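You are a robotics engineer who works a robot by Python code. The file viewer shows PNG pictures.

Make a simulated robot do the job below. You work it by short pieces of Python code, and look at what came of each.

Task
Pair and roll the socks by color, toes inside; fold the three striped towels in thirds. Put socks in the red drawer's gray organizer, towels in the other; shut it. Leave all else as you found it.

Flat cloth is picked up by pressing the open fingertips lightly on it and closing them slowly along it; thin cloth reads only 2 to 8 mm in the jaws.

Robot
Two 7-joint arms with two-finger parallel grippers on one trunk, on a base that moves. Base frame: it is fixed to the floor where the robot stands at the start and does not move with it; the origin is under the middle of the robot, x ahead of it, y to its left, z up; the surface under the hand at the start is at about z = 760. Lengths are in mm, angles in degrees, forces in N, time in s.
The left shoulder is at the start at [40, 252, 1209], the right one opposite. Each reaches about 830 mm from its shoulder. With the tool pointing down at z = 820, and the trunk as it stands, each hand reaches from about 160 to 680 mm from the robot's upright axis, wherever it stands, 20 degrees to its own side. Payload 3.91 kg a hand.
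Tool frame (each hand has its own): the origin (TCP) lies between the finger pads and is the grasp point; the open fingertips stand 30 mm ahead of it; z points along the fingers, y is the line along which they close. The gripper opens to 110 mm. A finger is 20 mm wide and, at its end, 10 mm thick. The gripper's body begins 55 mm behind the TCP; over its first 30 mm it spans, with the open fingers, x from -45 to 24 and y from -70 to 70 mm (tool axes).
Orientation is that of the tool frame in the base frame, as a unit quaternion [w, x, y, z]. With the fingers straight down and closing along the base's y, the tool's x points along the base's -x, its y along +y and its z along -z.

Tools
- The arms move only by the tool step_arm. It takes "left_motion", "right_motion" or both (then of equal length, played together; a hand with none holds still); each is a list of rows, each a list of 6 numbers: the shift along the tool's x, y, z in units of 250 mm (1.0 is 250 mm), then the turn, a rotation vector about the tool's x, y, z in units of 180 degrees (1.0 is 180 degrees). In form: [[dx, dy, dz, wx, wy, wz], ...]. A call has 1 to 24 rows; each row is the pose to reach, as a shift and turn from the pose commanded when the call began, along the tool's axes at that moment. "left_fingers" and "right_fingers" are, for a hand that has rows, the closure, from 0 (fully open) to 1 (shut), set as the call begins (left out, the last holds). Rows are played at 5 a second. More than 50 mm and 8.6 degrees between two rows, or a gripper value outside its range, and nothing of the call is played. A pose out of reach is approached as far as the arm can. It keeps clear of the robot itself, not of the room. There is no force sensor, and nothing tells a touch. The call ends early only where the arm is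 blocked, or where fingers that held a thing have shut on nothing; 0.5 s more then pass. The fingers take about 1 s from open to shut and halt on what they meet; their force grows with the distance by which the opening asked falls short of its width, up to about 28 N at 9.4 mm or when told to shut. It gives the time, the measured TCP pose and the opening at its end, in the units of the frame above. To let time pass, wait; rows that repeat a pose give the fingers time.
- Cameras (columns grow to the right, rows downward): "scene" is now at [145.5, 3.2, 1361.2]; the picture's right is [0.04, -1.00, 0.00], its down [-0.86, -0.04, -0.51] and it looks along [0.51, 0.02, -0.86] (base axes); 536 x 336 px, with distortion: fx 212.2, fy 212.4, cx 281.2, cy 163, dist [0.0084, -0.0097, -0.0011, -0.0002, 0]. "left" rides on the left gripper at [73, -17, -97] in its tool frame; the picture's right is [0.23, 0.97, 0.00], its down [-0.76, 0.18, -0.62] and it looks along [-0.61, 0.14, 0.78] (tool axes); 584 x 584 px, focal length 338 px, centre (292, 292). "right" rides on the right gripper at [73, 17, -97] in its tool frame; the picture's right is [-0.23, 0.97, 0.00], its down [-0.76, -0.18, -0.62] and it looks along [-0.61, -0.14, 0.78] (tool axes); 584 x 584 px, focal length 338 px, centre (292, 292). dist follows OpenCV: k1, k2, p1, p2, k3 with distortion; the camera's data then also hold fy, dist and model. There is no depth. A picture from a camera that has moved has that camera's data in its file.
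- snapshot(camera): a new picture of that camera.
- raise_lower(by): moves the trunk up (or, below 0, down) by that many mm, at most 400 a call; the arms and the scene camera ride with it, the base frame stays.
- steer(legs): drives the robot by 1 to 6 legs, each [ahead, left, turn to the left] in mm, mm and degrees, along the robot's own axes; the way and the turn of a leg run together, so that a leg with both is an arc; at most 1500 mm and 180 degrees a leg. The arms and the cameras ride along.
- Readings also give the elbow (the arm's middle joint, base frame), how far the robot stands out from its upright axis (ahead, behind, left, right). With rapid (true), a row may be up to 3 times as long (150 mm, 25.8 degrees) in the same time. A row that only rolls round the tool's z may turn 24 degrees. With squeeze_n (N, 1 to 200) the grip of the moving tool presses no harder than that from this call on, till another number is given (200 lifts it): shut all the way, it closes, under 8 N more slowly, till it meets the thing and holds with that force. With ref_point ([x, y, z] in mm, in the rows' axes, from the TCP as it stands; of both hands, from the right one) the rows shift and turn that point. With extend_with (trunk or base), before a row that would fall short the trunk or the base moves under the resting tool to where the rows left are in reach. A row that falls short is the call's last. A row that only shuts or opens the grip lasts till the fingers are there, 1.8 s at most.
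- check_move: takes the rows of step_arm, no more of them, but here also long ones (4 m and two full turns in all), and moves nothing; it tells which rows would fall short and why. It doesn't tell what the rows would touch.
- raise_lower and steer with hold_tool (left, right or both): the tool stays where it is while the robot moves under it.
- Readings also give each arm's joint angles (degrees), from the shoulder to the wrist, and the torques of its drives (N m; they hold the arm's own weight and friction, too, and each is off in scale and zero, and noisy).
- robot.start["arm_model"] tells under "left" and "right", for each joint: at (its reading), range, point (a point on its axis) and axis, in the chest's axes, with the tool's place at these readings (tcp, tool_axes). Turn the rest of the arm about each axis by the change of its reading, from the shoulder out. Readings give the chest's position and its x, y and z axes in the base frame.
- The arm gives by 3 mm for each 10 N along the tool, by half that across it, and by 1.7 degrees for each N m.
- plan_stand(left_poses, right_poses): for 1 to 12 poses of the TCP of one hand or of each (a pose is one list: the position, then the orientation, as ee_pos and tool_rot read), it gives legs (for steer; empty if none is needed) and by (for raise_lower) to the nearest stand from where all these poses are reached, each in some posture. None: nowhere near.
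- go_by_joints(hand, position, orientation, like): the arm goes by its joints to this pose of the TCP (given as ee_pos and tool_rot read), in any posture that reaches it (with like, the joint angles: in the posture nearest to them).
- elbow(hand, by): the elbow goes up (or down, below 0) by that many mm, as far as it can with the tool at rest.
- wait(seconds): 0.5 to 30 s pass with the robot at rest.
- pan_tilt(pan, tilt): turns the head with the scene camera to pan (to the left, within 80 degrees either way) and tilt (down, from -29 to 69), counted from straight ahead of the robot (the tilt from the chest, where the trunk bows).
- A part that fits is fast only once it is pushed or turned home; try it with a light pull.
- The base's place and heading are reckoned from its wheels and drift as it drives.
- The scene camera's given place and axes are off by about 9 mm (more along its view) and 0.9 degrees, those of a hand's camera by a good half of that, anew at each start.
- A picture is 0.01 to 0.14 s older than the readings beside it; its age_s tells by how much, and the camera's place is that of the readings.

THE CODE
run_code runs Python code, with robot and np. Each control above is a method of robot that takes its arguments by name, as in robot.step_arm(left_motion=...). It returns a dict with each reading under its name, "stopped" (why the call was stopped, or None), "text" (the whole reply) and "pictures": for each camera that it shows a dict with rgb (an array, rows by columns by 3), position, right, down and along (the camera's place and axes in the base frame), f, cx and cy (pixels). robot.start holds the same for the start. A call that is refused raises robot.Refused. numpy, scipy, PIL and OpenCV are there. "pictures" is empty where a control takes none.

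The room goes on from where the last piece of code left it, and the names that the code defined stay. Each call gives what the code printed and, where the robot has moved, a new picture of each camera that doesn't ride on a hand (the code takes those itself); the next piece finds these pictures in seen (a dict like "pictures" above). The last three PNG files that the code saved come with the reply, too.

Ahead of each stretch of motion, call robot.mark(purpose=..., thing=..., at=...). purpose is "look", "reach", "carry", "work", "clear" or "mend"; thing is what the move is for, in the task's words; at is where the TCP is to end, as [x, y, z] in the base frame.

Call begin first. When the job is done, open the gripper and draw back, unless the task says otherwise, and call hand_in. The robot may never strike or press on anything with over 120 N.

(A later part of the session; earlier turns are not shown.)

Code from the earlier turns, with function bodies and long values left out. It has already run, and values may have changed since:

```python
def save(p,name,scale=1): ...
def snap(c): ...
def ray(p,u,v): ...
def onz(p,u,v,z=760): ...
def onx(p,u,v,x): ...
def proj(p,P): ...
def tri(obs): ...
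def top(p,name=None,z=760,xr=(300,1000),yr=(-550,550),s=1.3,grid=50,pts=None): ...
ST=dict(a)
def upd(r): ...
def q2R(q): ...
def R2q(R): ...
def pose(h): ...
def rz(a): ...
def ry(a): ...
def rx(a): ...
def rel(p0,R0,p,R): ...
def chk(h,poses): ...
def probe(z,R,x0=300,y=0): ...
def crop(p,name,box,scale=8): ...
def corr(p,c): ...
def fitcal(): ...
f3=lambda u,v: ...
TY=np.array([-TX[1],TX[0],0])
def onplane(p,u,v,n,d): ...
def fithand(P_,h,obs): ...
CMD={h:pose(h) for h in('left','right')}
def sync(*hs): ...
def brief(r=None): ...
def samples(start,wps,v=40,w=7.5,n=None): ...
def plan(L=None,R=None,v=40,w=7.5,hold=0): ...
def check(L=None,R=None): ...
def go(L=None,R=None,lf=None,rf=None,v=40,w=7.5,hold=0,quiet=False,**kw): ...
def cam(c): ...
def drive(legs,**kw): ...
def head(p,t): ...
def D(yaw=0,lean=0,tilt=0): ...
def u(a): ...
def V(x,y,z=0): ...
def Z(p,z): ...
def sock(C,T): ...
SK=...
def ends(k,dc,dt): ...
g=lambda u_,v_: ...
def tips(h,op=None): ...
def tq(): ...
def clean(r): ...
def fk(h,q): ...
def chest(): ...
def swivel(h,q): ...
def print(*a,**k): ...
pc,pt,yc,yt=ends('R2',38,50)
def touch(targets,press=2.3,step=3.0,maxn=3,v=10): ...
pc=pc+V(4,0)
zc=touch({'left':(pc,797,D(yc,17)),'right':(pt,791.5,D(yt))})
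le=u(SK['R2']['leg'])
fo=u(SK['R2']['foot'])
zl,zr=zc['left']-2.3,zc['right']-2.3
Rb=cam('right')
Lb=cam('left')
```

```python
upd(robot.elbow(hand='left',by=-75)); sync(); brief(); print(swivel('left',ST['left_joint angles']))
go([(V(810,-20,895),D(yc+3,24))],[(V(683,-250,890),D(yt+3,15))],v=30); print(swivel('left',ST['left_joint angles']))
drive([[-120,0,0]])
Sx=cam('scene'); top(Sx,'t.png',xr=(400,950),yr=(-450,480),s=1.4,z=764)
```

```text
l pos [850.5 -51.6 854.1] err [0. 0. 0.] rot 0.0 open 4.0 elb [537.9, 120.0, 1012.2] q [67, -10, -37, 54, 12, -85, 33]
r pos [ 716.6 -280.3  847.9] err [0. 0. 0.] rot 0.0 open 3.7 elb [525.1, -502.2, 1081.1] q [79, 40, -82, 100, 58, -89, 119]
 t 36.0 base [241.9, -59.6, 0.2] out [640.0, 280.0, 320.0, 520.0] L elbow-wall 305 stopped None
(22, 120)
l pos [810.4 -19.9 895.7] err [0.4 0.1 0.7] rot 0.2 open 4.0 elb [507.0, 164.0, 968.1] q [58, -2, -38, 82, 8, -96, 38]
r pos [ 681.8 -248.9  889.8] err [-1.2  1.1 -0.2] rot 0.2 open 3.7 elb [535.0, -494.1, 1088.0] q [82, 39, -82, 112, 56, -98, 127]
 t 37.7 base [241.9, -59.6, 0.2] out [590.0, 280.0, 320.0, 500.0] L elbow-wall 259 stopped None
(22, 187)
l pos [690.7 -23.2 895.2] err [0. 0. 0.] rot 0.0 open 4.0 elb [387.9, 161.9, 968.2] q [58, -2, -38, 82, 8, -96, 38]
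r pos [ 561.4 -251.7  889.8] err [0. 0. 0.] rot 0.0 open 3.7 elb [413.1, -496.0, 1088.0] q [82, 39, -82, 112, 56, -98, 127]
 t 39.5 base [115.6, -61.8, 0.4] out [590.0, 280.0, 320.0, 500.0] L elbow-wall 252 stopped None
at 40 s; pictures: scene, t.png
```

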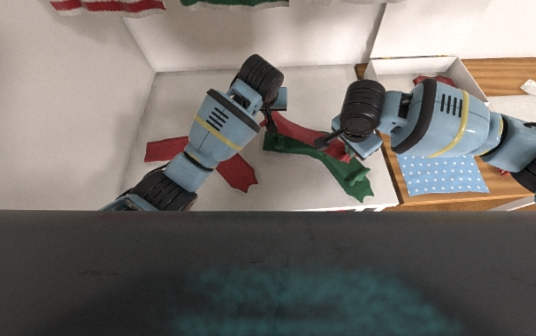

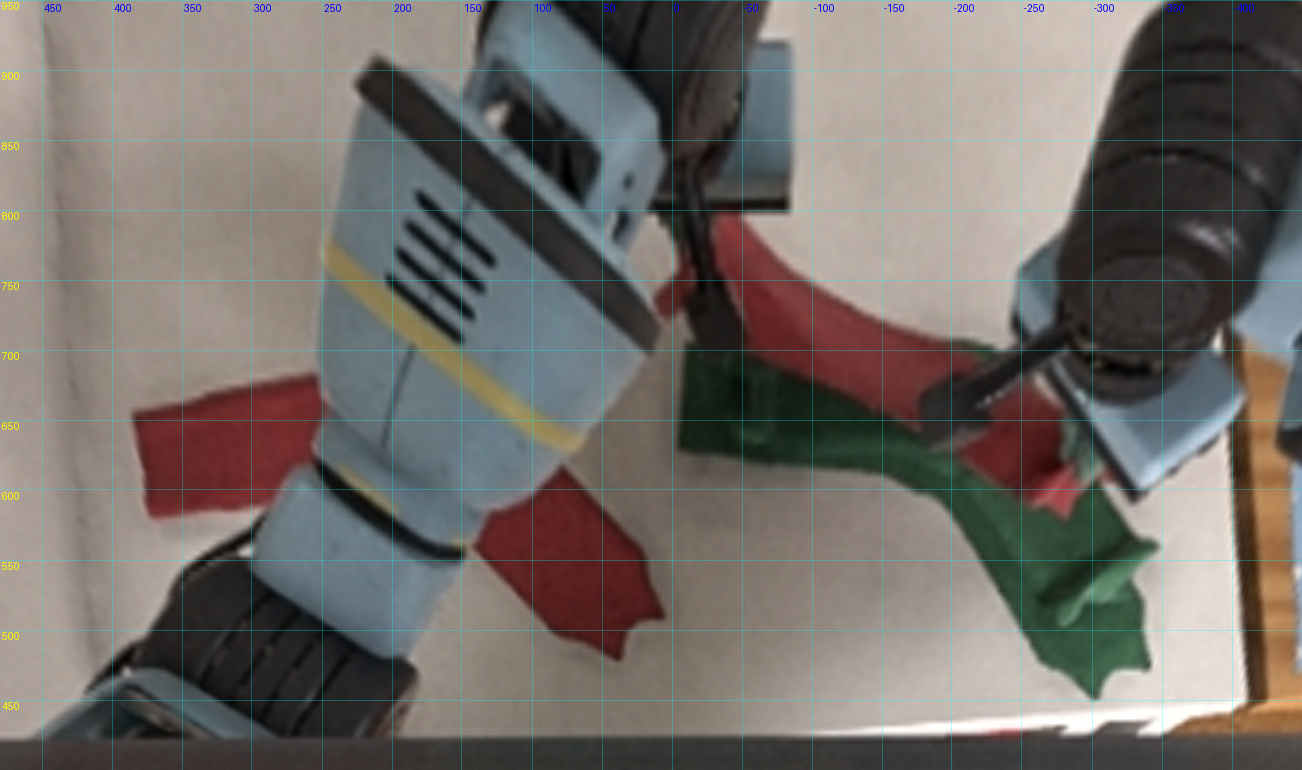

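```python
SK['R1']=sock((617.5,379.5),(494,21))
qc,qt,yc2,yt2=ends('R1',59,71); out=u(-109+90); print(qc,qt,yc2,yt2)
L=[(Z(qc+62*out,885),D(yc2,18,8))]; R=[(Z(qt+62*out,880),D(yt2,8))]
print(check(L+[(Z(qc,806),D(yc2,0,8))],R+[(Z(qt,800),D(yt2,0))]))
go([(V(690,190,890),D(6,20,5))],[(V(592,-52,885),D(-49,10))],v=40); print(swivel('left',ST['left_joint angles']))
```

```text
[627.63533092 321.37706935   0.        ] [545.08032624  70.31328697   0.        ] 9.891634664167412 -46.00836533583259
every row is in reach
l pos [688.9 189.7 890.8] err [-1.1 -0.3  0.8] rot 0.2 open 4.0 elb [361.0, 284.0, 960.0] q [53, 18, -25, 92, 16, -100, 27]
r pos [592.1 -52.8 885.2] err [ 0.1 -0.8  0.2] rot 0.2 open 3.7 elb [467.1, -318.8, 1075.0] q [84, 6, -82, 84, 57, -97, 124]
 t 42.7 base [115.3, -61.9, 0.4] out [600.0, 280.0, 410.0, 320.0] L elbow-wall 128 stopped None
(29, 209)
at 43 s; pictures: scene
```

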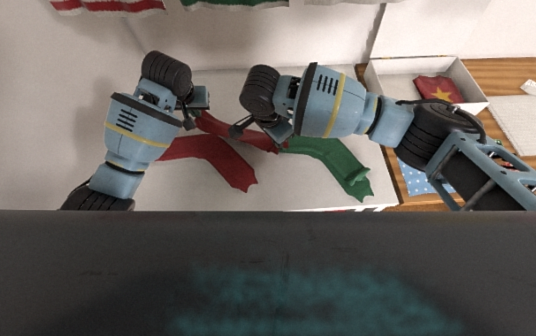

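```python
upd(robot.elbow(hand='left',by=-20)); print(swivel('left',ST['left_joint angles']))
go(L,R,v=40); print(swivel('left',ST['left_joint angles']))
L=[(Z(qc+50*out,845),D(yc2,12,8)),(Z(qc+25*out,820),D(yc2,6,8)),(Z(qc-4*out,807),D(yc2,3,8))]
R=[(Z(qt+50*out,840),D(yt2,5)),(Z(qt+25*out,815),D(yt2,3)),(Z(qt-4*out,802),D(yt2,0))]
if 385-np.array(ST['left_elbow'])@TY>85:
    go(L,R,v=20)
Lb=cam('left'); Rb=cam('right'); Sx=cam('scene')
top(Lb,'tl.png',xr=(520,760),yr=(150,430),s=3,z=766,pts=tips('left'))
top(Rb,'tr.png',xr=(440,720),yr=(-40,240),s=3,z=765,pts=tips('right'))
top(Sx,'t.png',xr=(430,800),yr=(-50,450),s=2,z=764)
```

```text
(17, 208)
l pos [685.5 301.2 884.2] err [-0.8  0.  -0.8] rot 0.2 open 4.0 elb [345.0, 295.1, 952.9] q [49, 19, -9, 88, 10, -101, 12]
r pos [603.9  49.1 880.1] err [ 0.2 -1.   0.1] rot 0.4 open 3.7 elb [456.0, -212.0, 1088.9] q [85, -12, -83, 59, 57, -92, 116]
 t 45.4 base [115.3, -61.9, 0.4] out [600.0, 280.0, 420.0, 320.0] L elbow-wall 116 stopped None
(21, 201)
l pos [622.8 322.3 806.9] err [-1.1 -0.4 -0.1] rot 0.2 open 4.0 elb [314.0, 303.1, 935.1] q [43, 20, -6, 84, 13, -105, 11]
r pos [541.9  71.3 802.8] err [ 0.6 -0.3  0.8] rot 0.3 open 3.7 elb [431.0, -212.0, 1038.1] q [76, -12, -85, 61, 56, -85, 120]
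 t 47.9 base [115.3, -61.8, 0.4] out [550.0, 280.0, 430.0, 320.0] L elbow-wall 106 stopped None
at 48 s; pictures: scene, tl.png, tr.png, t.png
```

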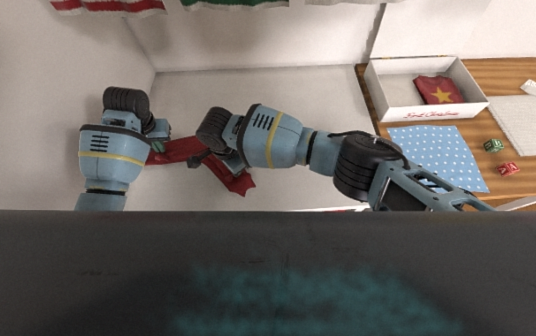

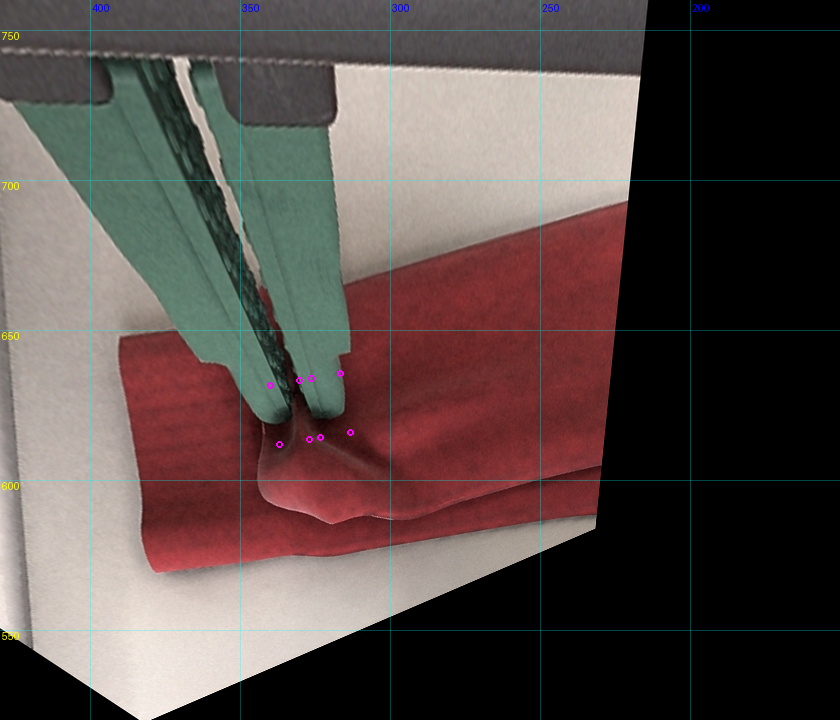

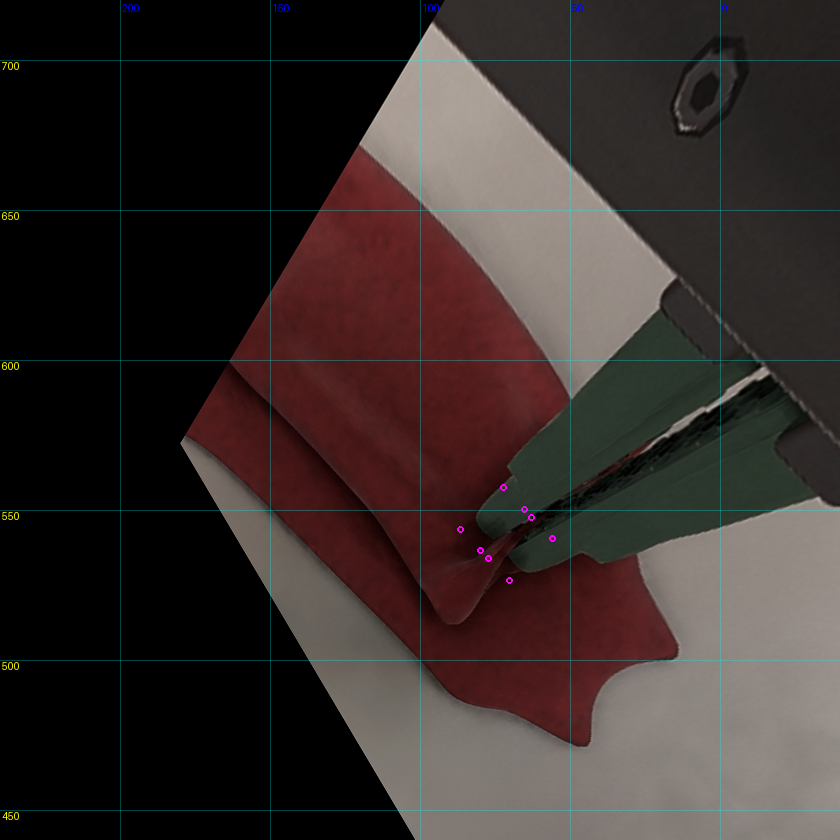

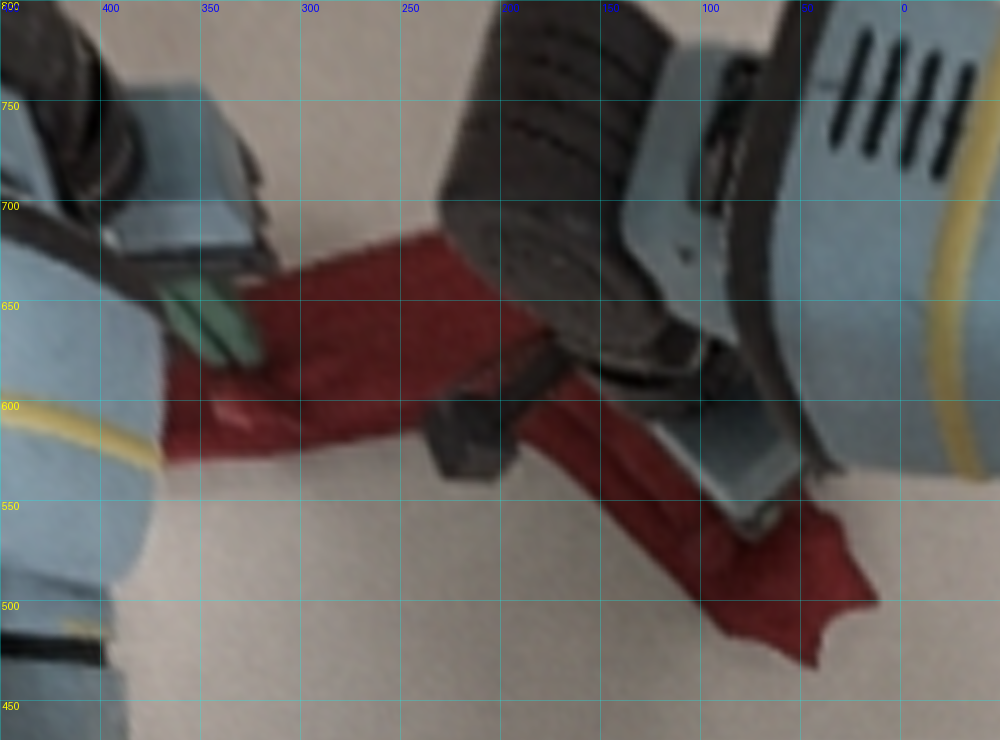

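```python
le=u(SK['R1']['leg']); fo=u(SK['R1']['foot'])
robot.mark(purpose='clear',thing='red sock pair',at=[615,310,850])
pl,pr=CMD['left'][0].copy(),CMD['right'][0].copy()
go([(pl+V(-3,6,-2),D(yc2,3,8))],[(pr+V(-3,5,-2)+8*fo,D(yt2))],lf=30,rf=40,v=4,hold=1,quiet=True,squeeze_n=20)
robot.mark(purpose='reach',thing='toes of the red socks',at=[518,59,792])
sd=u(47.3); T=V(487.5,30); nd=V(sd[1],-sd[0])
P=T+42*sd+5*nd; yaw=47.3-90
L=[(V(615,318,850),D(yc2,5,8)),(V(570,200,855),D(-15,5,5)),(Z(P,835),D(yaw,0,5))]
R=[(V(532,66,850),D(yt2)),(V(520,-130,870),D(-52)),(V(500,-300,870),D(-57))]
print(check(L,R))
go(L,R,v=40); print(swivel('left',ST['left_joint angles']))
Lb=cam('left'); Sx=cam('scene'); save(Lb,'l.png',1.3)
top(Lb,'tl.png',xr=(430,700),yr=(-40,240),s=3,z=766,pts=tips('left',72))
top(Sx,'t.png',xr=(430,800),yr=(-450,450),s=1.5,z=764)
```

```text
every row is in reach
l pos [519.4  57.1 835.1] err [-0.3 -0.4  0.1] rot 0.2 open 30.0 elb [312.0, 260.0, 920.0] q [42, 15, -43, 109, 25, -115, 6]
r pos [ 499.8 -300.1  869.5] err [-0.2 -0.1 -0.5] rot 0.4 open 39.7 elb [341.0, -564.9, 1085.0] q [72, 54, -75, 121, 64, -87, 121]
 t 52.2 base [115.3, -61.8, 0.4] out [450.0, 280.0, 390.0, 580.0] L elbow-wall 149 stopped None
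(30, 242)
at 52 s; pictures: scene, l.png, tl.png, t.png
```

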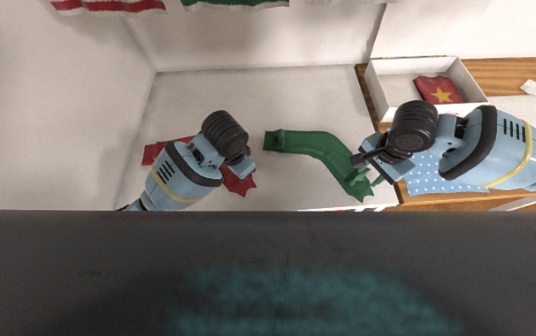

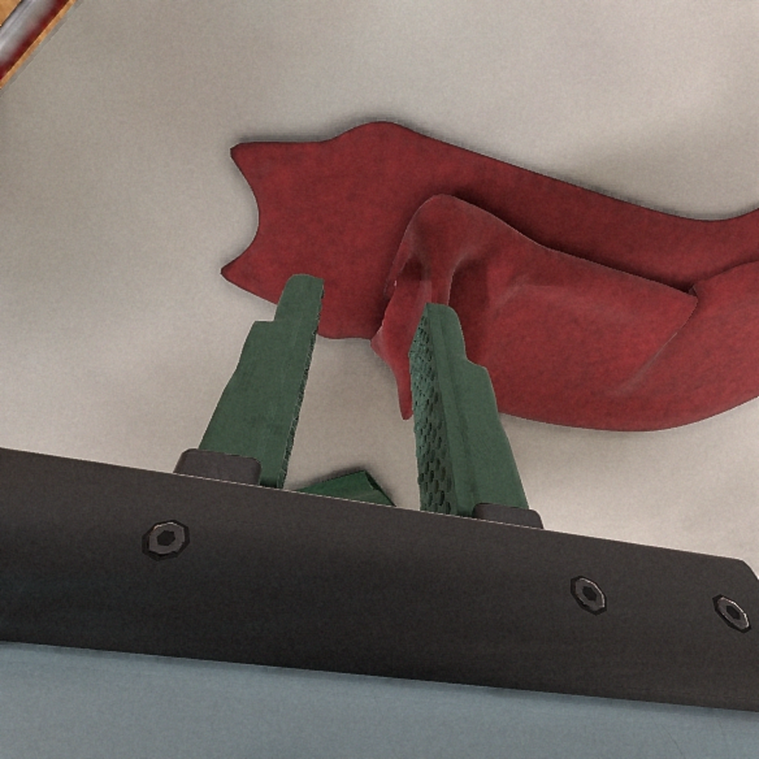

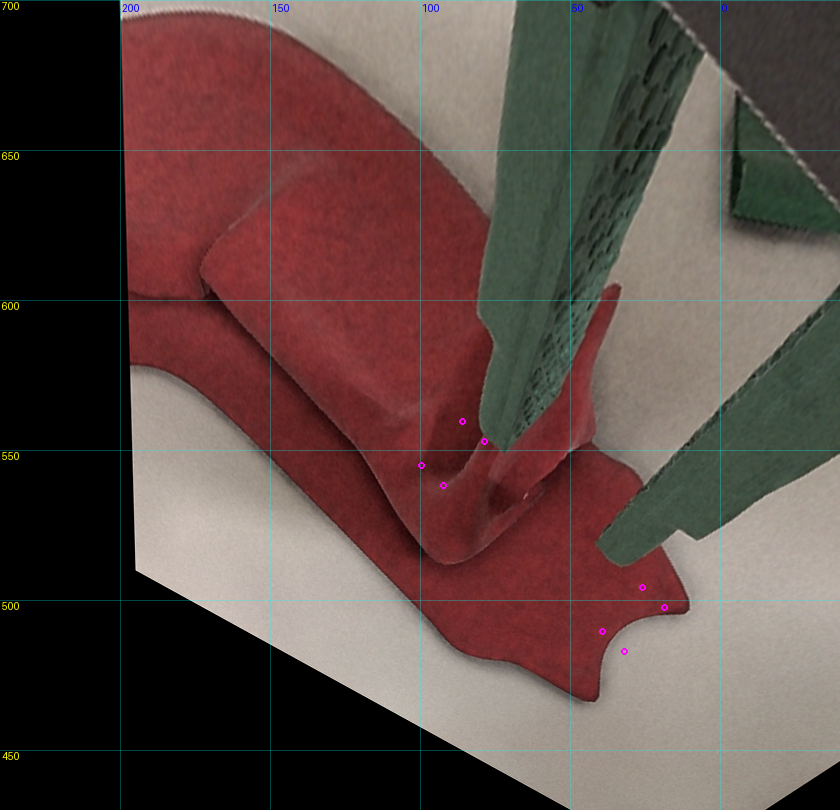

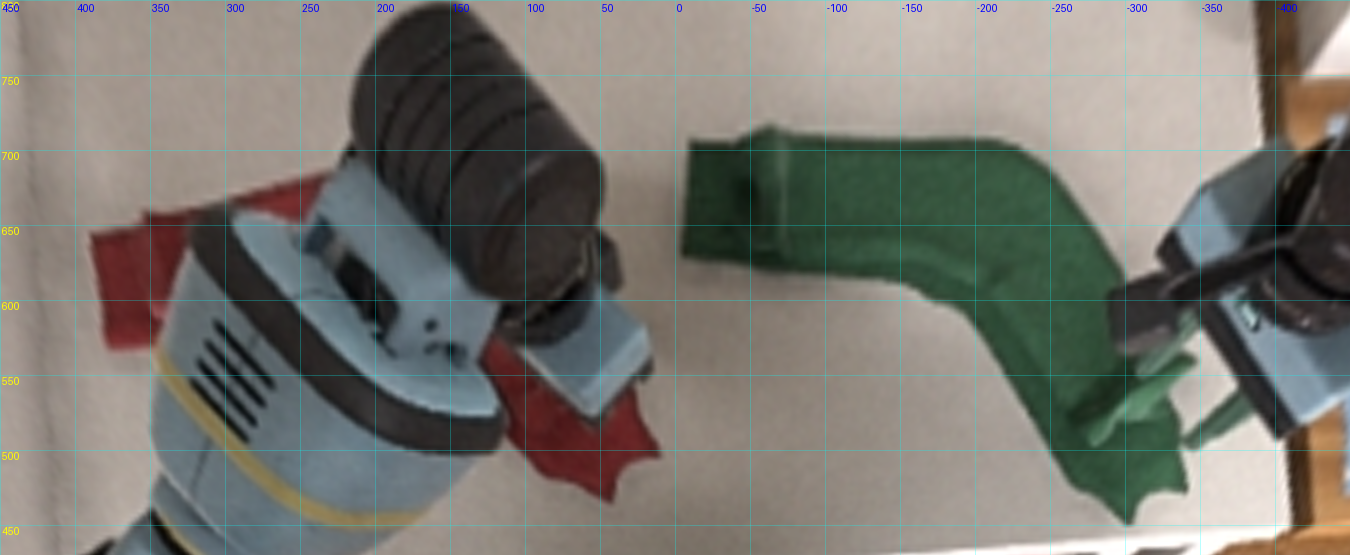

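```python
P=V(517,56)
go([(Z(P,812),D(yaw,0,5))],lf=82,v=8,quiet=True)
zc=touch({'left':(P,798,D(yaw,0,5))},press=2.0); 
La=cam('left'); save(La,'la.png',1.)
z0=zc['left']
robot.mark(purpose='work',thing='roll the red socks from the toes',at=[560,100,800])
go([(Z(P,z0-3),D(yaw,0,5)),(Z(P+10*sd,z0-5),D(yaw,0,3))],lf=0,v=2,hold=6,squeeze_n=7)
Lb=cam('left'); save(Lb,'l.png',1.3)
```

```text
left cmd 796.0 meas 797.5 tq [13.68, 1.35, 2.82, 3.35]
left cmd 793.0 meas 797.2 tq [10.81, 1.94, 0.71, 2.51]
l pos [524.   62.9 795.5] err [ 0.2 -0.4  3.3] rot 0.3 open 40.6 elb [300.9, 266.0, 915.9] q [40, 16, -43, 104, 25, -108, 3]
r pos [ 500.  -300.3  870.4] err [ 0.  -0.3  0.4] rot 0.4 open 39.7 elb [341.8, -565.1, 1086.0] q [72, 54, -74, 121, 64, -87, 121]
 t 57.5 base [115.3, -61.8, 0.4] out [460.0, 280.0, 400.0, 580.0] L elbow-wall 142 stopped None
at 58 s; pictures: scene, la.png, l.png
```

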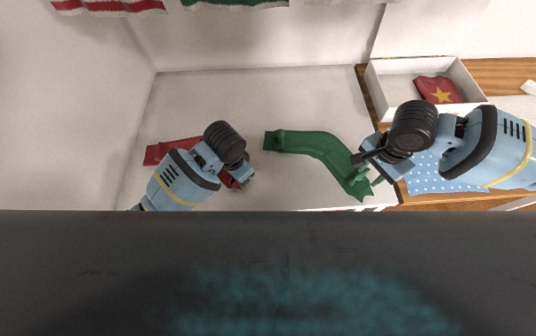

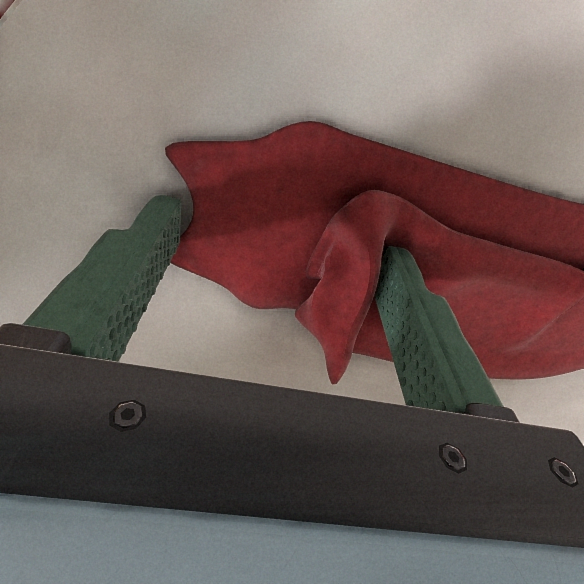

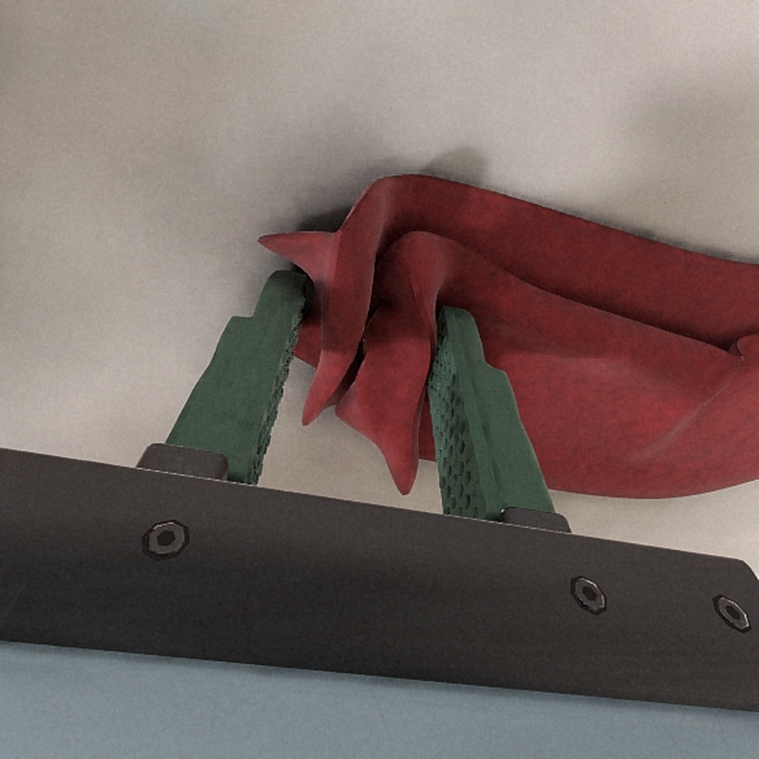

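```python
P2=P+18*sd
go([(Z(P2,794.5),D(yaw,0,3))],lf=0,v=3,hold=2,squeeze_n=15)
Lb=cam('left'); save(Lb,'l.png',1.3)
```

```text
l pos [528.5  68.1 796.5] err [-0.7 -1.1  2. ] rot 0.4 open 8.3 elb [302.9, 269.3, 917.9] q [41, 17, -42, 103, 25, -108, 2]
r pos [ 500.1 -300.4  870.6] err [ 0.1 -0.4  0.6] rot 0.4 open 39.7 elb [341.8, -565.1, 1086.0] q [72, 54, -74, 121, 64, -87, 121]
 t 61.4 base [115.3, -61.9, 0.4] out [460.0, 280.0, 400.0, 580.0] L elbow-wall 139 stopped None
at 62 s; pictures: scene, l.png
```

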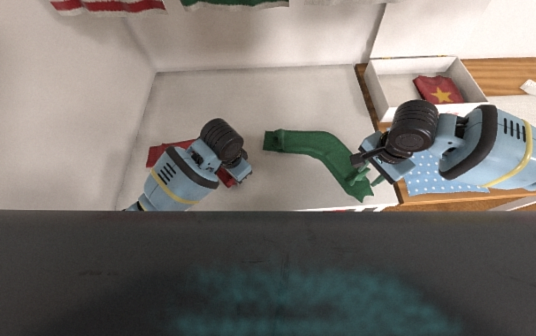

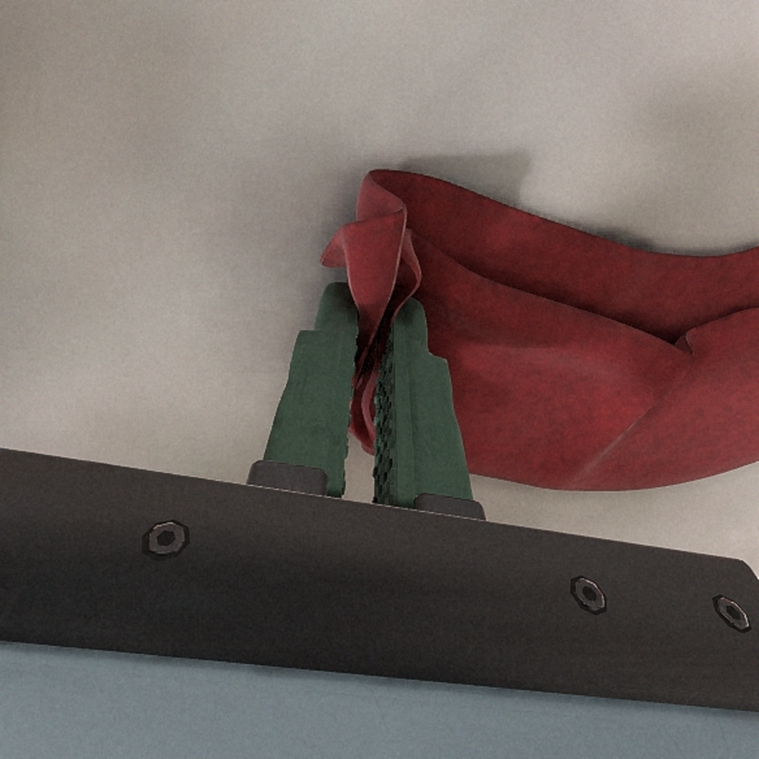

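```python
H={'left':763.5,'right':757.5}
def tp(h,P,zt,yaw,tilt=0,lean=0):
    R=D(yaw,lean,tilt); return (Z(P,H[h]+zt)-30*R.apply([0,0,1]),R)
def tipc(h):
    p,R=pose(h); t=p+30*R.apply([0,0,1]); return t-V(0,0,H[h])
B=tipc('left'); print(B)
L=[tp('left',B-3*sd,22,yaw,-8),tp('left',B+5*sd,42,yaw,-25),tp('left',B+25*sd,45,yaw,-42),tp('left',B+42*sd,32,yaw,-50),tp('left',B+48*sd,21,yaw,-50)]
print(check(L))
go(L,v=22,w=8); print(swivel('left',ST['left_joint angles']))
Lb=cam('left'); save(Lb,'l.png',1.3); Sx=cam('scene'); crop(Sx,'c.png',(130,100,290,210),6)
```

```text
[529.72855528  69.10090504   3.04188188]
every row is in reach
l pos [576.9 120.9 804. ] err [-1.  -0.4  0.2] rot 0.2 open 7.9 elb [381.0, 298.0, 983.0] q [59, 22, -39, 57, 85, -105, -22]
r pos [ 500.4 -300.2  870.3] err [ 0.4 -0.2  0.3] rot 0.4 open 39.7 elb [341.8, -565.1, 1086.0] q [72, 54, -74, 121, 64, -87, 121]
 t 66.1 base [115.3, -61.8, 0.4] out [610.0, 280.0, 430.0, 580.0] L elbow-wall 116 stopped None
(46, 126)
at 67 s; pictures: scene, l.png, c.png
```

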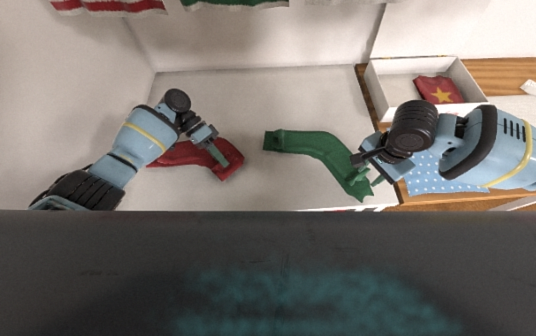

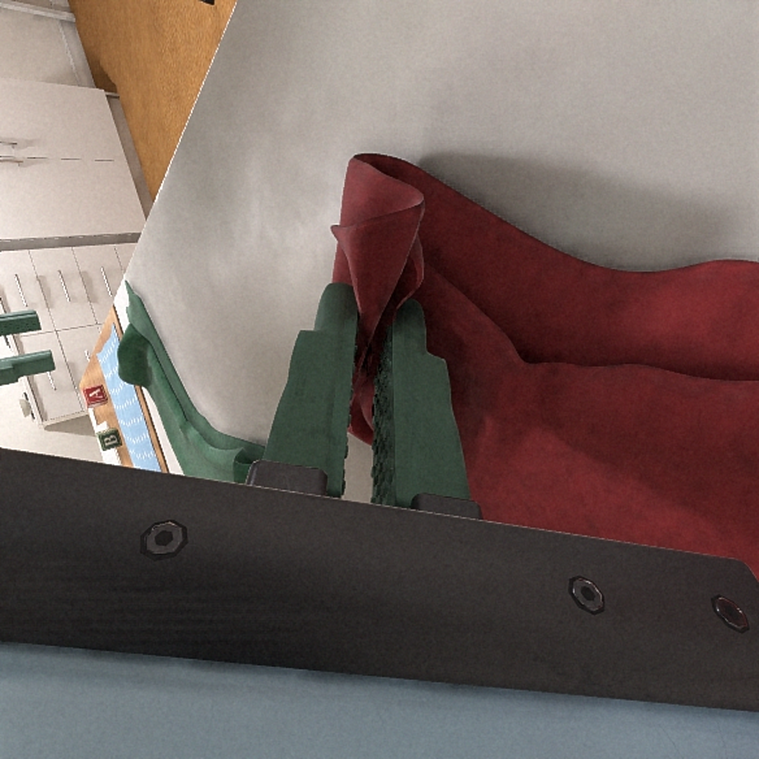

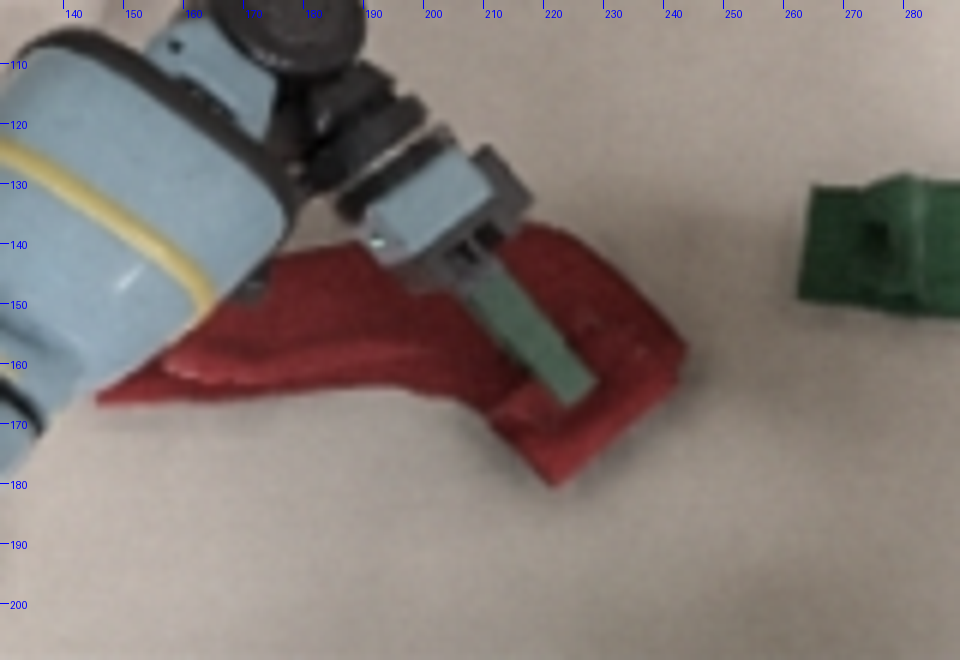

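```python
go([tp('left',B+52*sd,18,yaw,-50)],v=6,quiet=True)
go([tp('left',B+50*sd,21,yaw,-50)],lf=20,v=6,hold=1,quiet=True)
go([tp('left',B+82*sd,42,yaw,-50),tp('left',B+75*sd,62,yaw,-30),tp('left',B+45*sd,55,yaw,0)],v=25,w=8)
Lb=cam('left'); save(Lb,'l.png',1.3); top(Lb,'tl.png',xr=(460,720),yr=(0,260),s=3,z=775,pts=tips('left'))
```

```text
l pos [559.8 101.9 848.7] err [-0.4 -0.3  0.2] rot 0.5 open 20.0 elb [364.1, 336.0, 988.0] q [58, 30, -54, 103, 49, -103, 12]
r pos [ 500.3 -300.3  870.2] err [ 0.3 -0.3  0.2] rot 0.3 open 39.7 elb [341.8, -565.1, 1086.0] q [72, 54, -74, 121, 64, -87, 121]
 t 71.9 base [115.3, -61.9, 0.4] out [500.0, 280.0, 470.0, 580.0] L elbow-wall 77 stopped None
at 72 s; pictures: scene, l.png, tl.png
```

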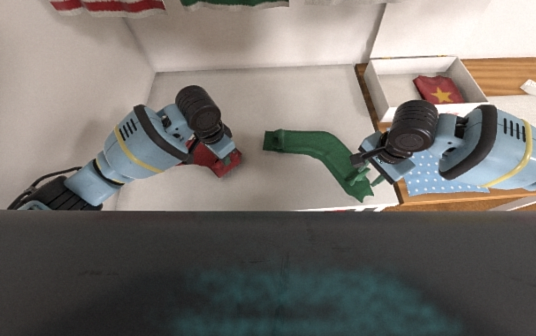

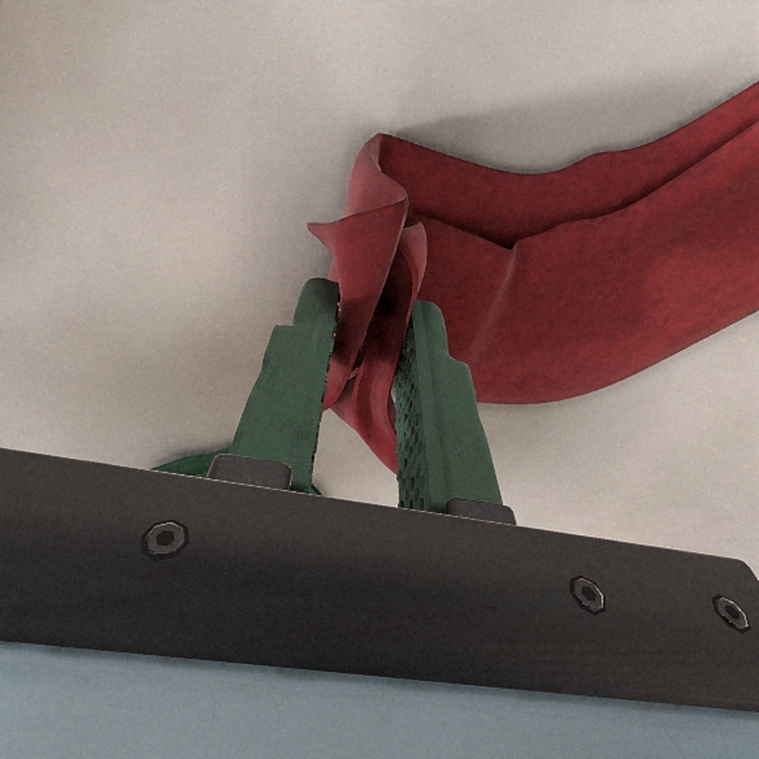

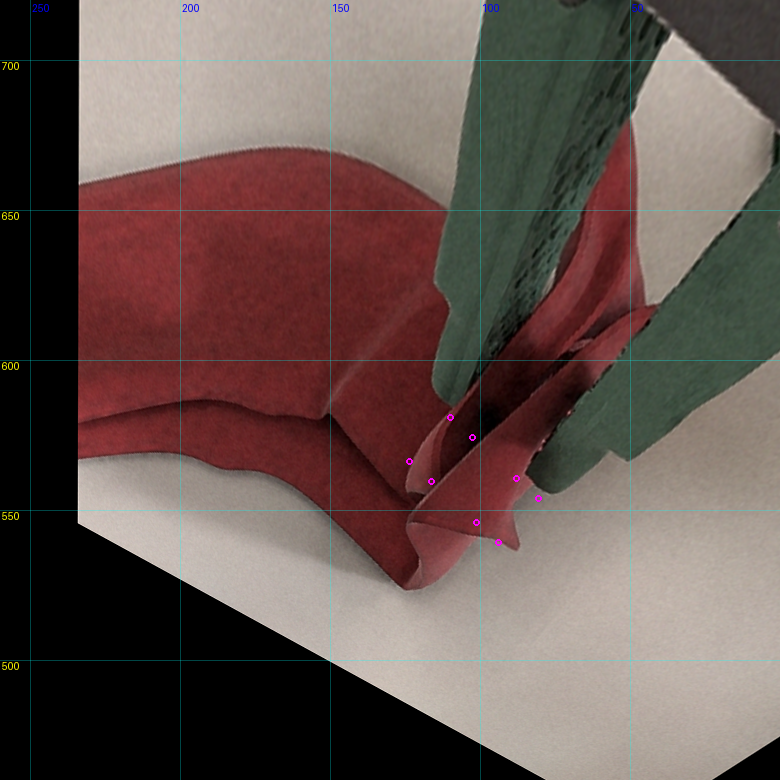

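```python
robot.mark(purpose='mend',thing='roll the red socks from the toes',at=[560,102,848])
drive([[0,-140,0]],hold_tool='left'); print(swivel('left',ST['left_joint angles']))
Sx=cam('scene'); crop(Sx,'c.png',(100,90,260,210),6); Lb=cam('left'); save(Lb,'l.png',1.)
```

```text
l pos [561.  101.7 848. ] err [0. 0. 0.] rot 0.0 open 20.0 elb [313.1, 286.1, 1027.0] q [54, 48, -47, 105, 57, -95, -1]
r pos [ 503.1 -440.6  870.3] err [0. 0. 0.] rot 0.0 open 39.7 elb [345.1, -705.1, 1086.0] q [72, 54, -74, 121, 64, -87, 121]
 t 75.4 base [118.3, -203.3, 0.4] out [500.0, 280.0, 560.0, 580.0] L elbow-wall 123 stopped None
(66, 235)
at 75 s; pictures: scene, c.png, l.png
```

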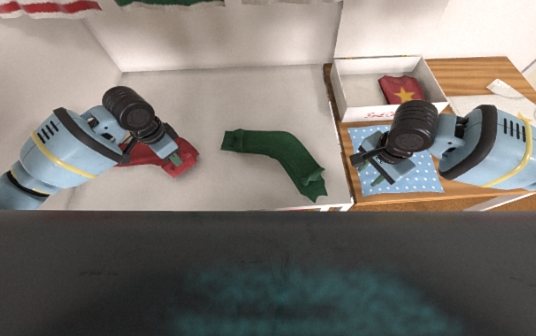

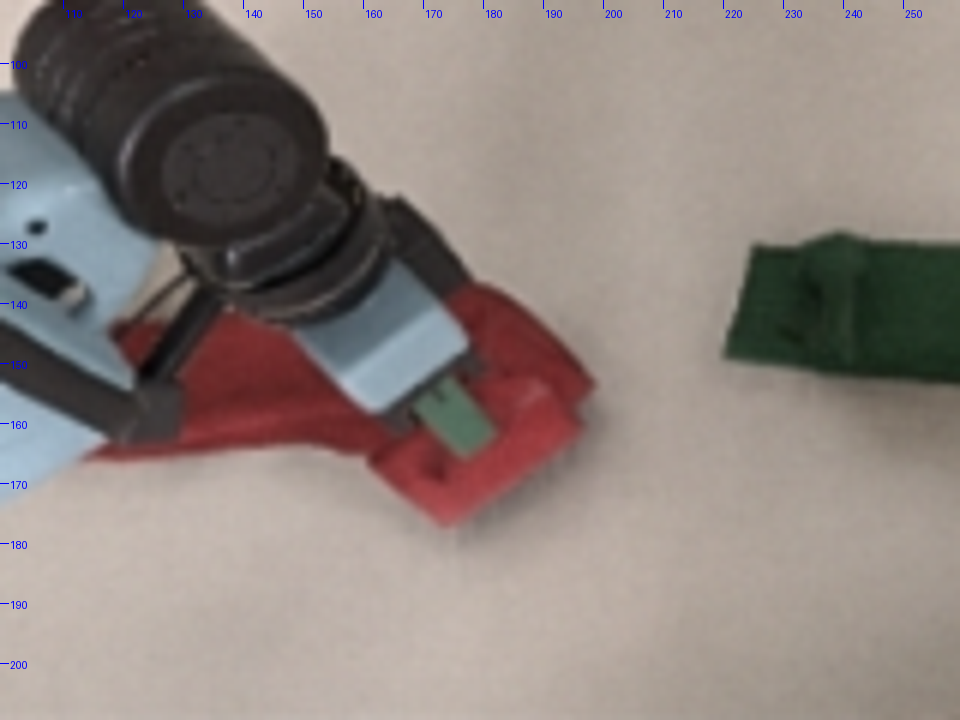

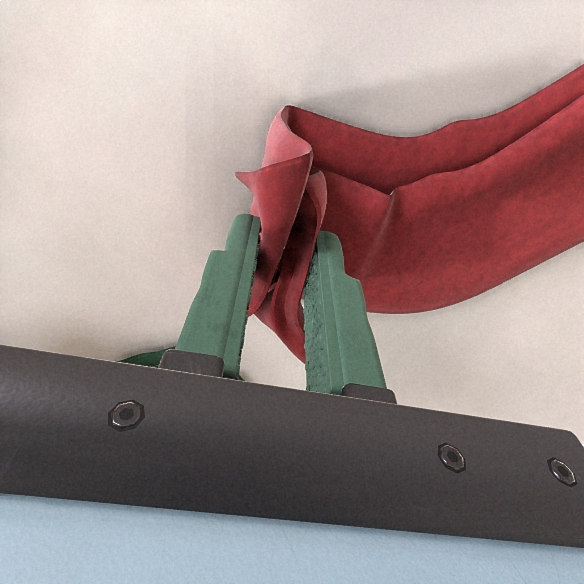

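```python
upd(robot.elbow(hand='left',by=-110)); print(swivel('left',ST['left_joint angles']))
robot.mark(purpose='work',thing='roll the red socks from the toes',at=[575,118,805])
B1=tipc('left')
def release(h,P,zt,sd,yaw,tilt,g0,g1,sgn=1):
    # open with the lower (front) finger at rest, then draw it forward from under the bundle
    a=np.radians(abs(tilt)); d=(g1-g0)/2
    P1=P-d*np.cos(a)*sd; z1=zt+d*np.sin(a)
    go(**{h[0].upper():[tp(h,P1,z1,yaw,tilt)],h[0]+'f':g1},v=d/2.5,hold=0,quiet=True)
    return P1,z1
go([tp('left',B1+2*sd,40,yaw,-22),tp('left',B1+2*sd,19,yaw,-42)],v=20,w=8)
P1,z1=release('left',B1+2*sd,19,sd,yaw,-42,20,64)
go([tp('left',P1+38*sd,z1+6,yaw,-42),tp('left',P1+42*sd,z1+30,yaw,-25),tp('left',P1+15*sd,62,yaw,0)],v=20,w=8); print(swivel('left',ST['left_joint angles']))
Lb=cam('left'); save(Lb,'l.png',1.3); top(Lb,'tl.png',xr=(460,720),yr=(0,260),s=3,z=775,pts=tips('left'))
Sx=cam('scene'); crop(Sx,'c.png',(100,90,260,210),6)
```

```text
(31, 236)
l pos [575.9 118.3 805.5] err [ 0.  -0.1  0.7] rot 0.3 open 20.0 elb [355.8, 198.0, 981.1] q [54, 28, -20, 58, 67, -115, -35]
r pos [ 503.3 -440.8  870.7] err [ 0.2 -0.2  0.4] rot 0.2 open 39.7 elb [345.0, -706.1, 1086.0] q [72, 54, -74, 121, 64, -87, 121]
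 t 78.7 base [118.3, -203.4, 0.4] out [590.0, 280.0, 480.0, 580.0] L elbow-wall 214 stopped None
l pos [560.9 101.5 855.7] err [-0.5 -1.1  0.2] rot 0.5 open 63.6 elb [312.0, 282.9, 1022.0] q [52, 48, -44, 106, 56, -97, -2]
r pos [ 503.  -441.   870.3] err [-0.1 -0.4  0. ] rot 0.2 open 39.7 elb [345.0, -706.1, 1086.0] q [72, 54, -74, 121, 64, -87, 121]
 t 81.8 base [118.3, -203.4, 0.4] out [500.0, 280.0, 560.0, 580.0] L elbow-wall 126 stopped None
(63, 237)
at 82 s; pictures: scene, l.png, tl.png, c.png
```

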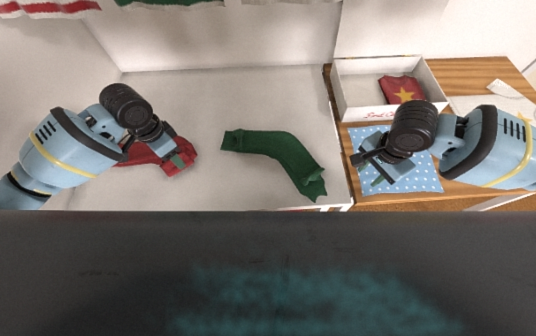

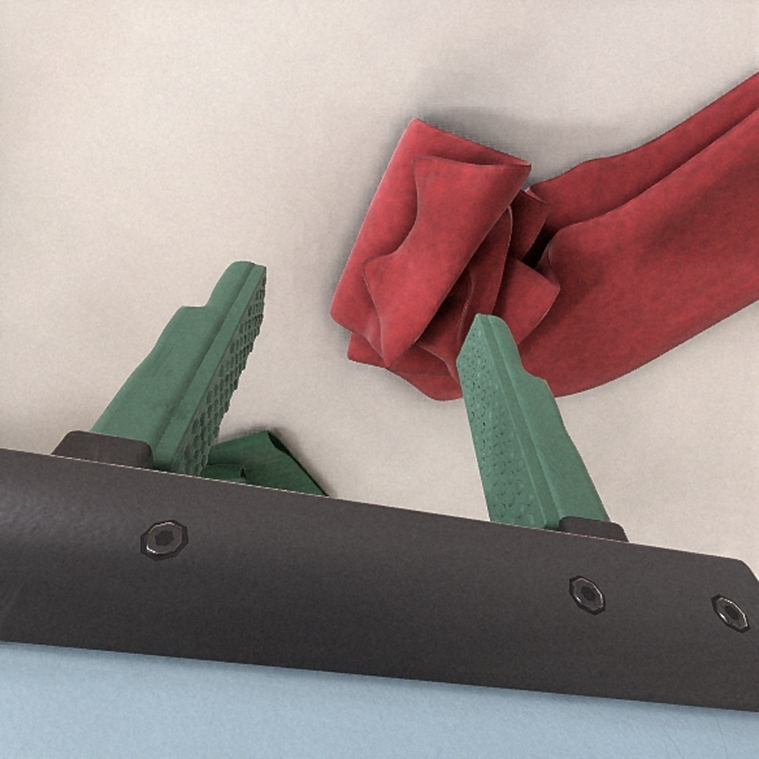

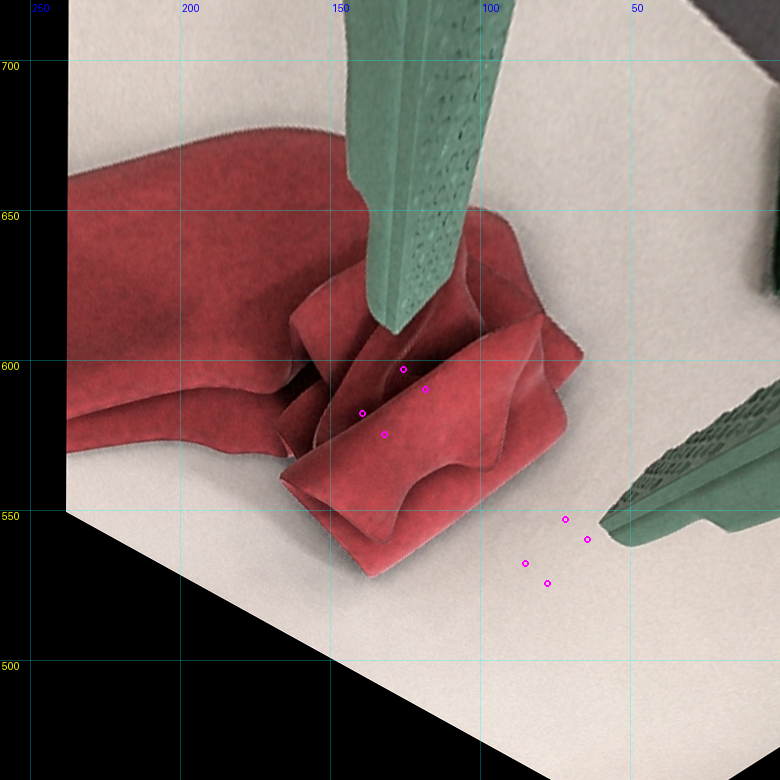

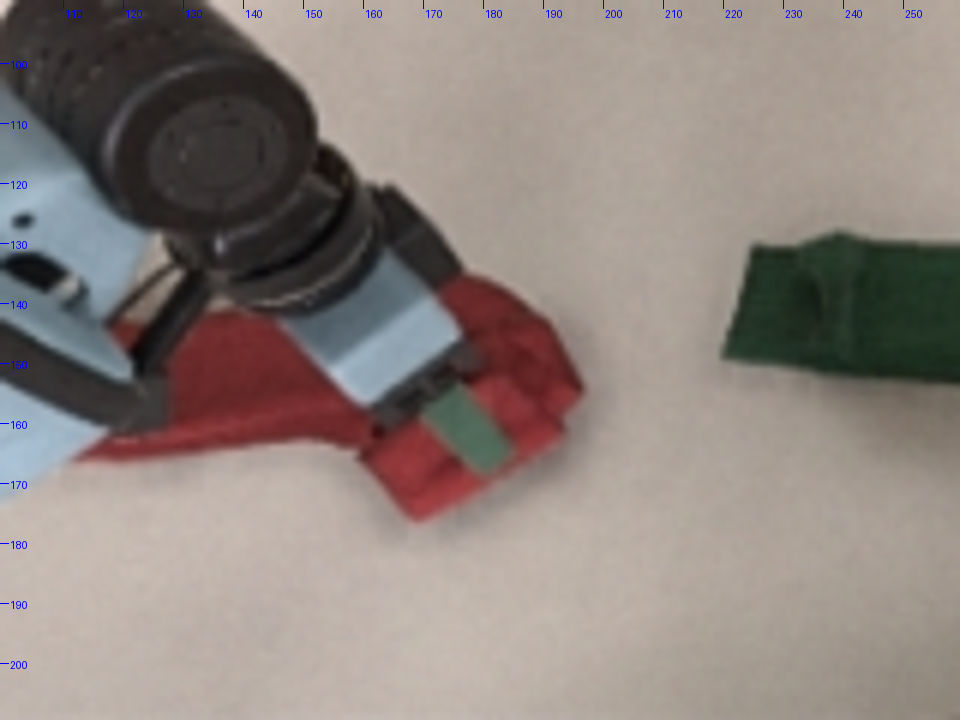

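```python
def edge_pinch(h,E,sdir,tilt=18,g=34,back=4,sq=15,zlow=0.5,lean=0,flip=False):
    sd=u(sdir); yaw=sdir-90; a=np.radians(tilt); K=h[0].upper()
    Pc=E+(-back+g/2*np.cos(a))*sd; zc=zlow+(g/2+8)*np.sin(a)
    go(**{K:[tp(h,Pc-8*sd,zc+26,yaw,tilt,lean),tp(h,Pc,zc,yaw,tilt,lean)],h[0]+'f':g},v=14,w=7,quiet=True)
    print('down err',(pose(h)[0]-CMD[h][0]).round(1))
    im=cam(h)
    go(**{K:[tp(h,Pc+4*sd,zc-2.5,yaw,tilt,lean)],h[0]+'f':0},v=2,hold=2,squeeze_n=sq)
    return im
La=edge_pinch('left',V(568,98),46); save(La,'la.png',1.1)
Lb=cam('left'); save(Lb,'l.png',1.3)
```

```text
down err [-0.4 -0.7  0.3]
l pos [573.1 102.6 798.4] err [ 0.3 -0.4  0.6] rot 0.2 open 7.6 elb [304.9, 269.3, 1001.1] q [49, 45, -54, 105, 33, -90, 3]
r pos [ 503.  -440.9  870.2] err [-0.1 -0.3 -0.1] rot 0.2 open 39.7 elb [345.0, -706.1, 1086.0] q [72, 54, -74, 121, 64, -87, 121]
 t 84.7 base [118.3, -203.4, 0.4] out [500.0, 280.0, 550.0, 580.0] L elbow-wall 139 stopped None
at 85 s; pictures: scene, la.png, l.png
```

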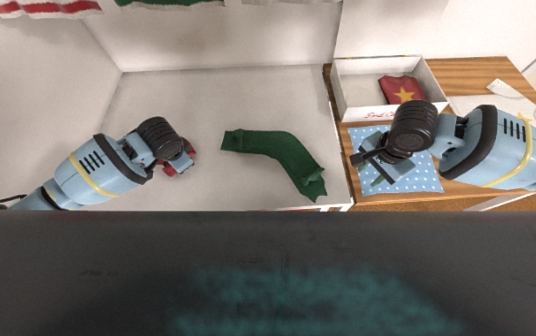

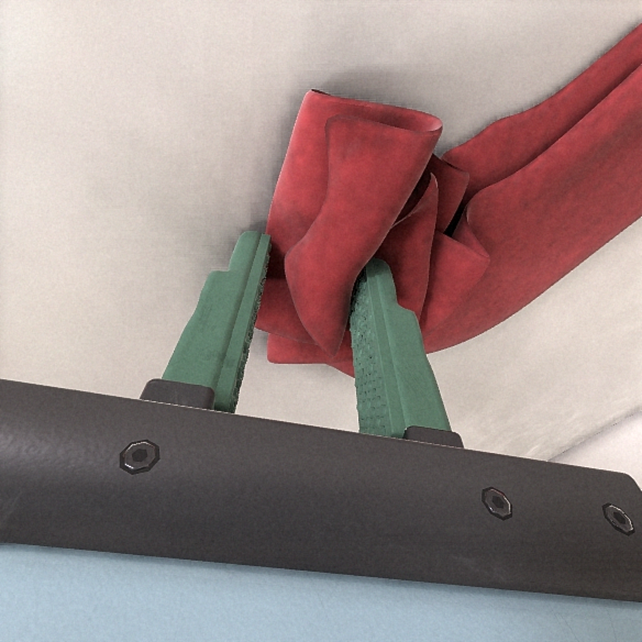

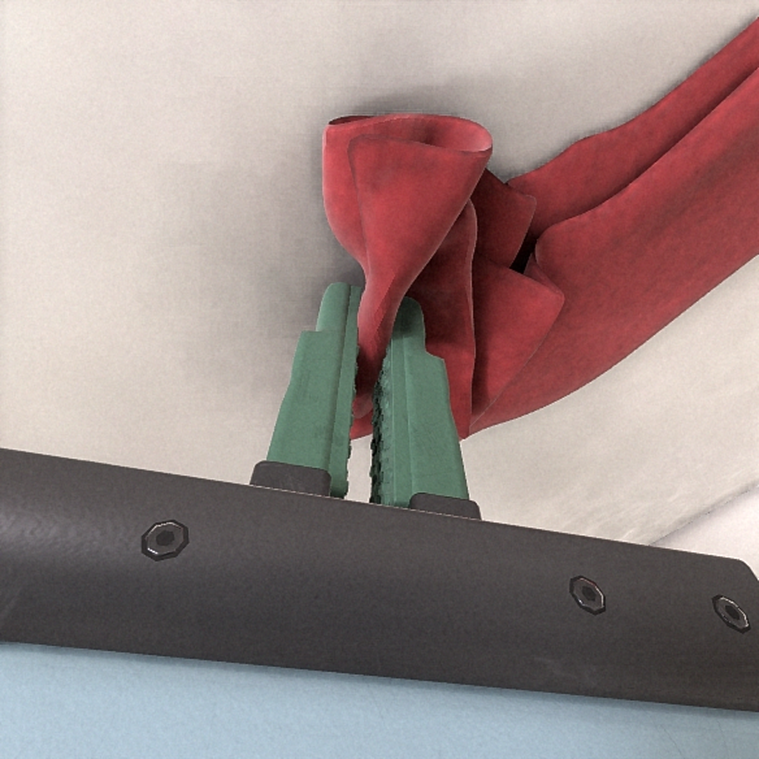

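```python
B=tipc('left'); print(B)
go([tp('left',B+V(-15,-35),18,-42,15),tp('left',B+V(-35,-100),32,-35,5)],v=25)
Lb=cam('left'); save(Lb,'l.png',1.3); Sx=cam('scene'); top(Sx,'t.png',xr=(430,760),yr=(-100,430),s=2,z=765,pts=tips('left'))
top(Lb,'tl.png',xr=(440,700),yr=(-60,240),s=3,z=767,pts=tips('left'))
```

```text
[579.63310313 109.28632952   6.39365753]
l pos [542.6   7.  825.5] err [-0.5 -0.1  0.1] rot 0.2 open 7.1 elb [326.9, 218.8, 972.9] q [50, 34, -50, 108, 41, -103, 16]
r pos [ 503.1 -440.7  870.4] err [ 0.  -0.1  0.1] rot 0.2 open 39.7 elb [345.0, -706.1, 1086.0] q [72, 54, -74, 121, 64, -87, 121]
 t 87.1 base [118.3, -203.4, 0.4] out [470.0, 280.0, 500.0, 580.0] L elbow-wall 191 stopped None
at 88 s; pictures: scene, l.png, t.png, tl.png
```

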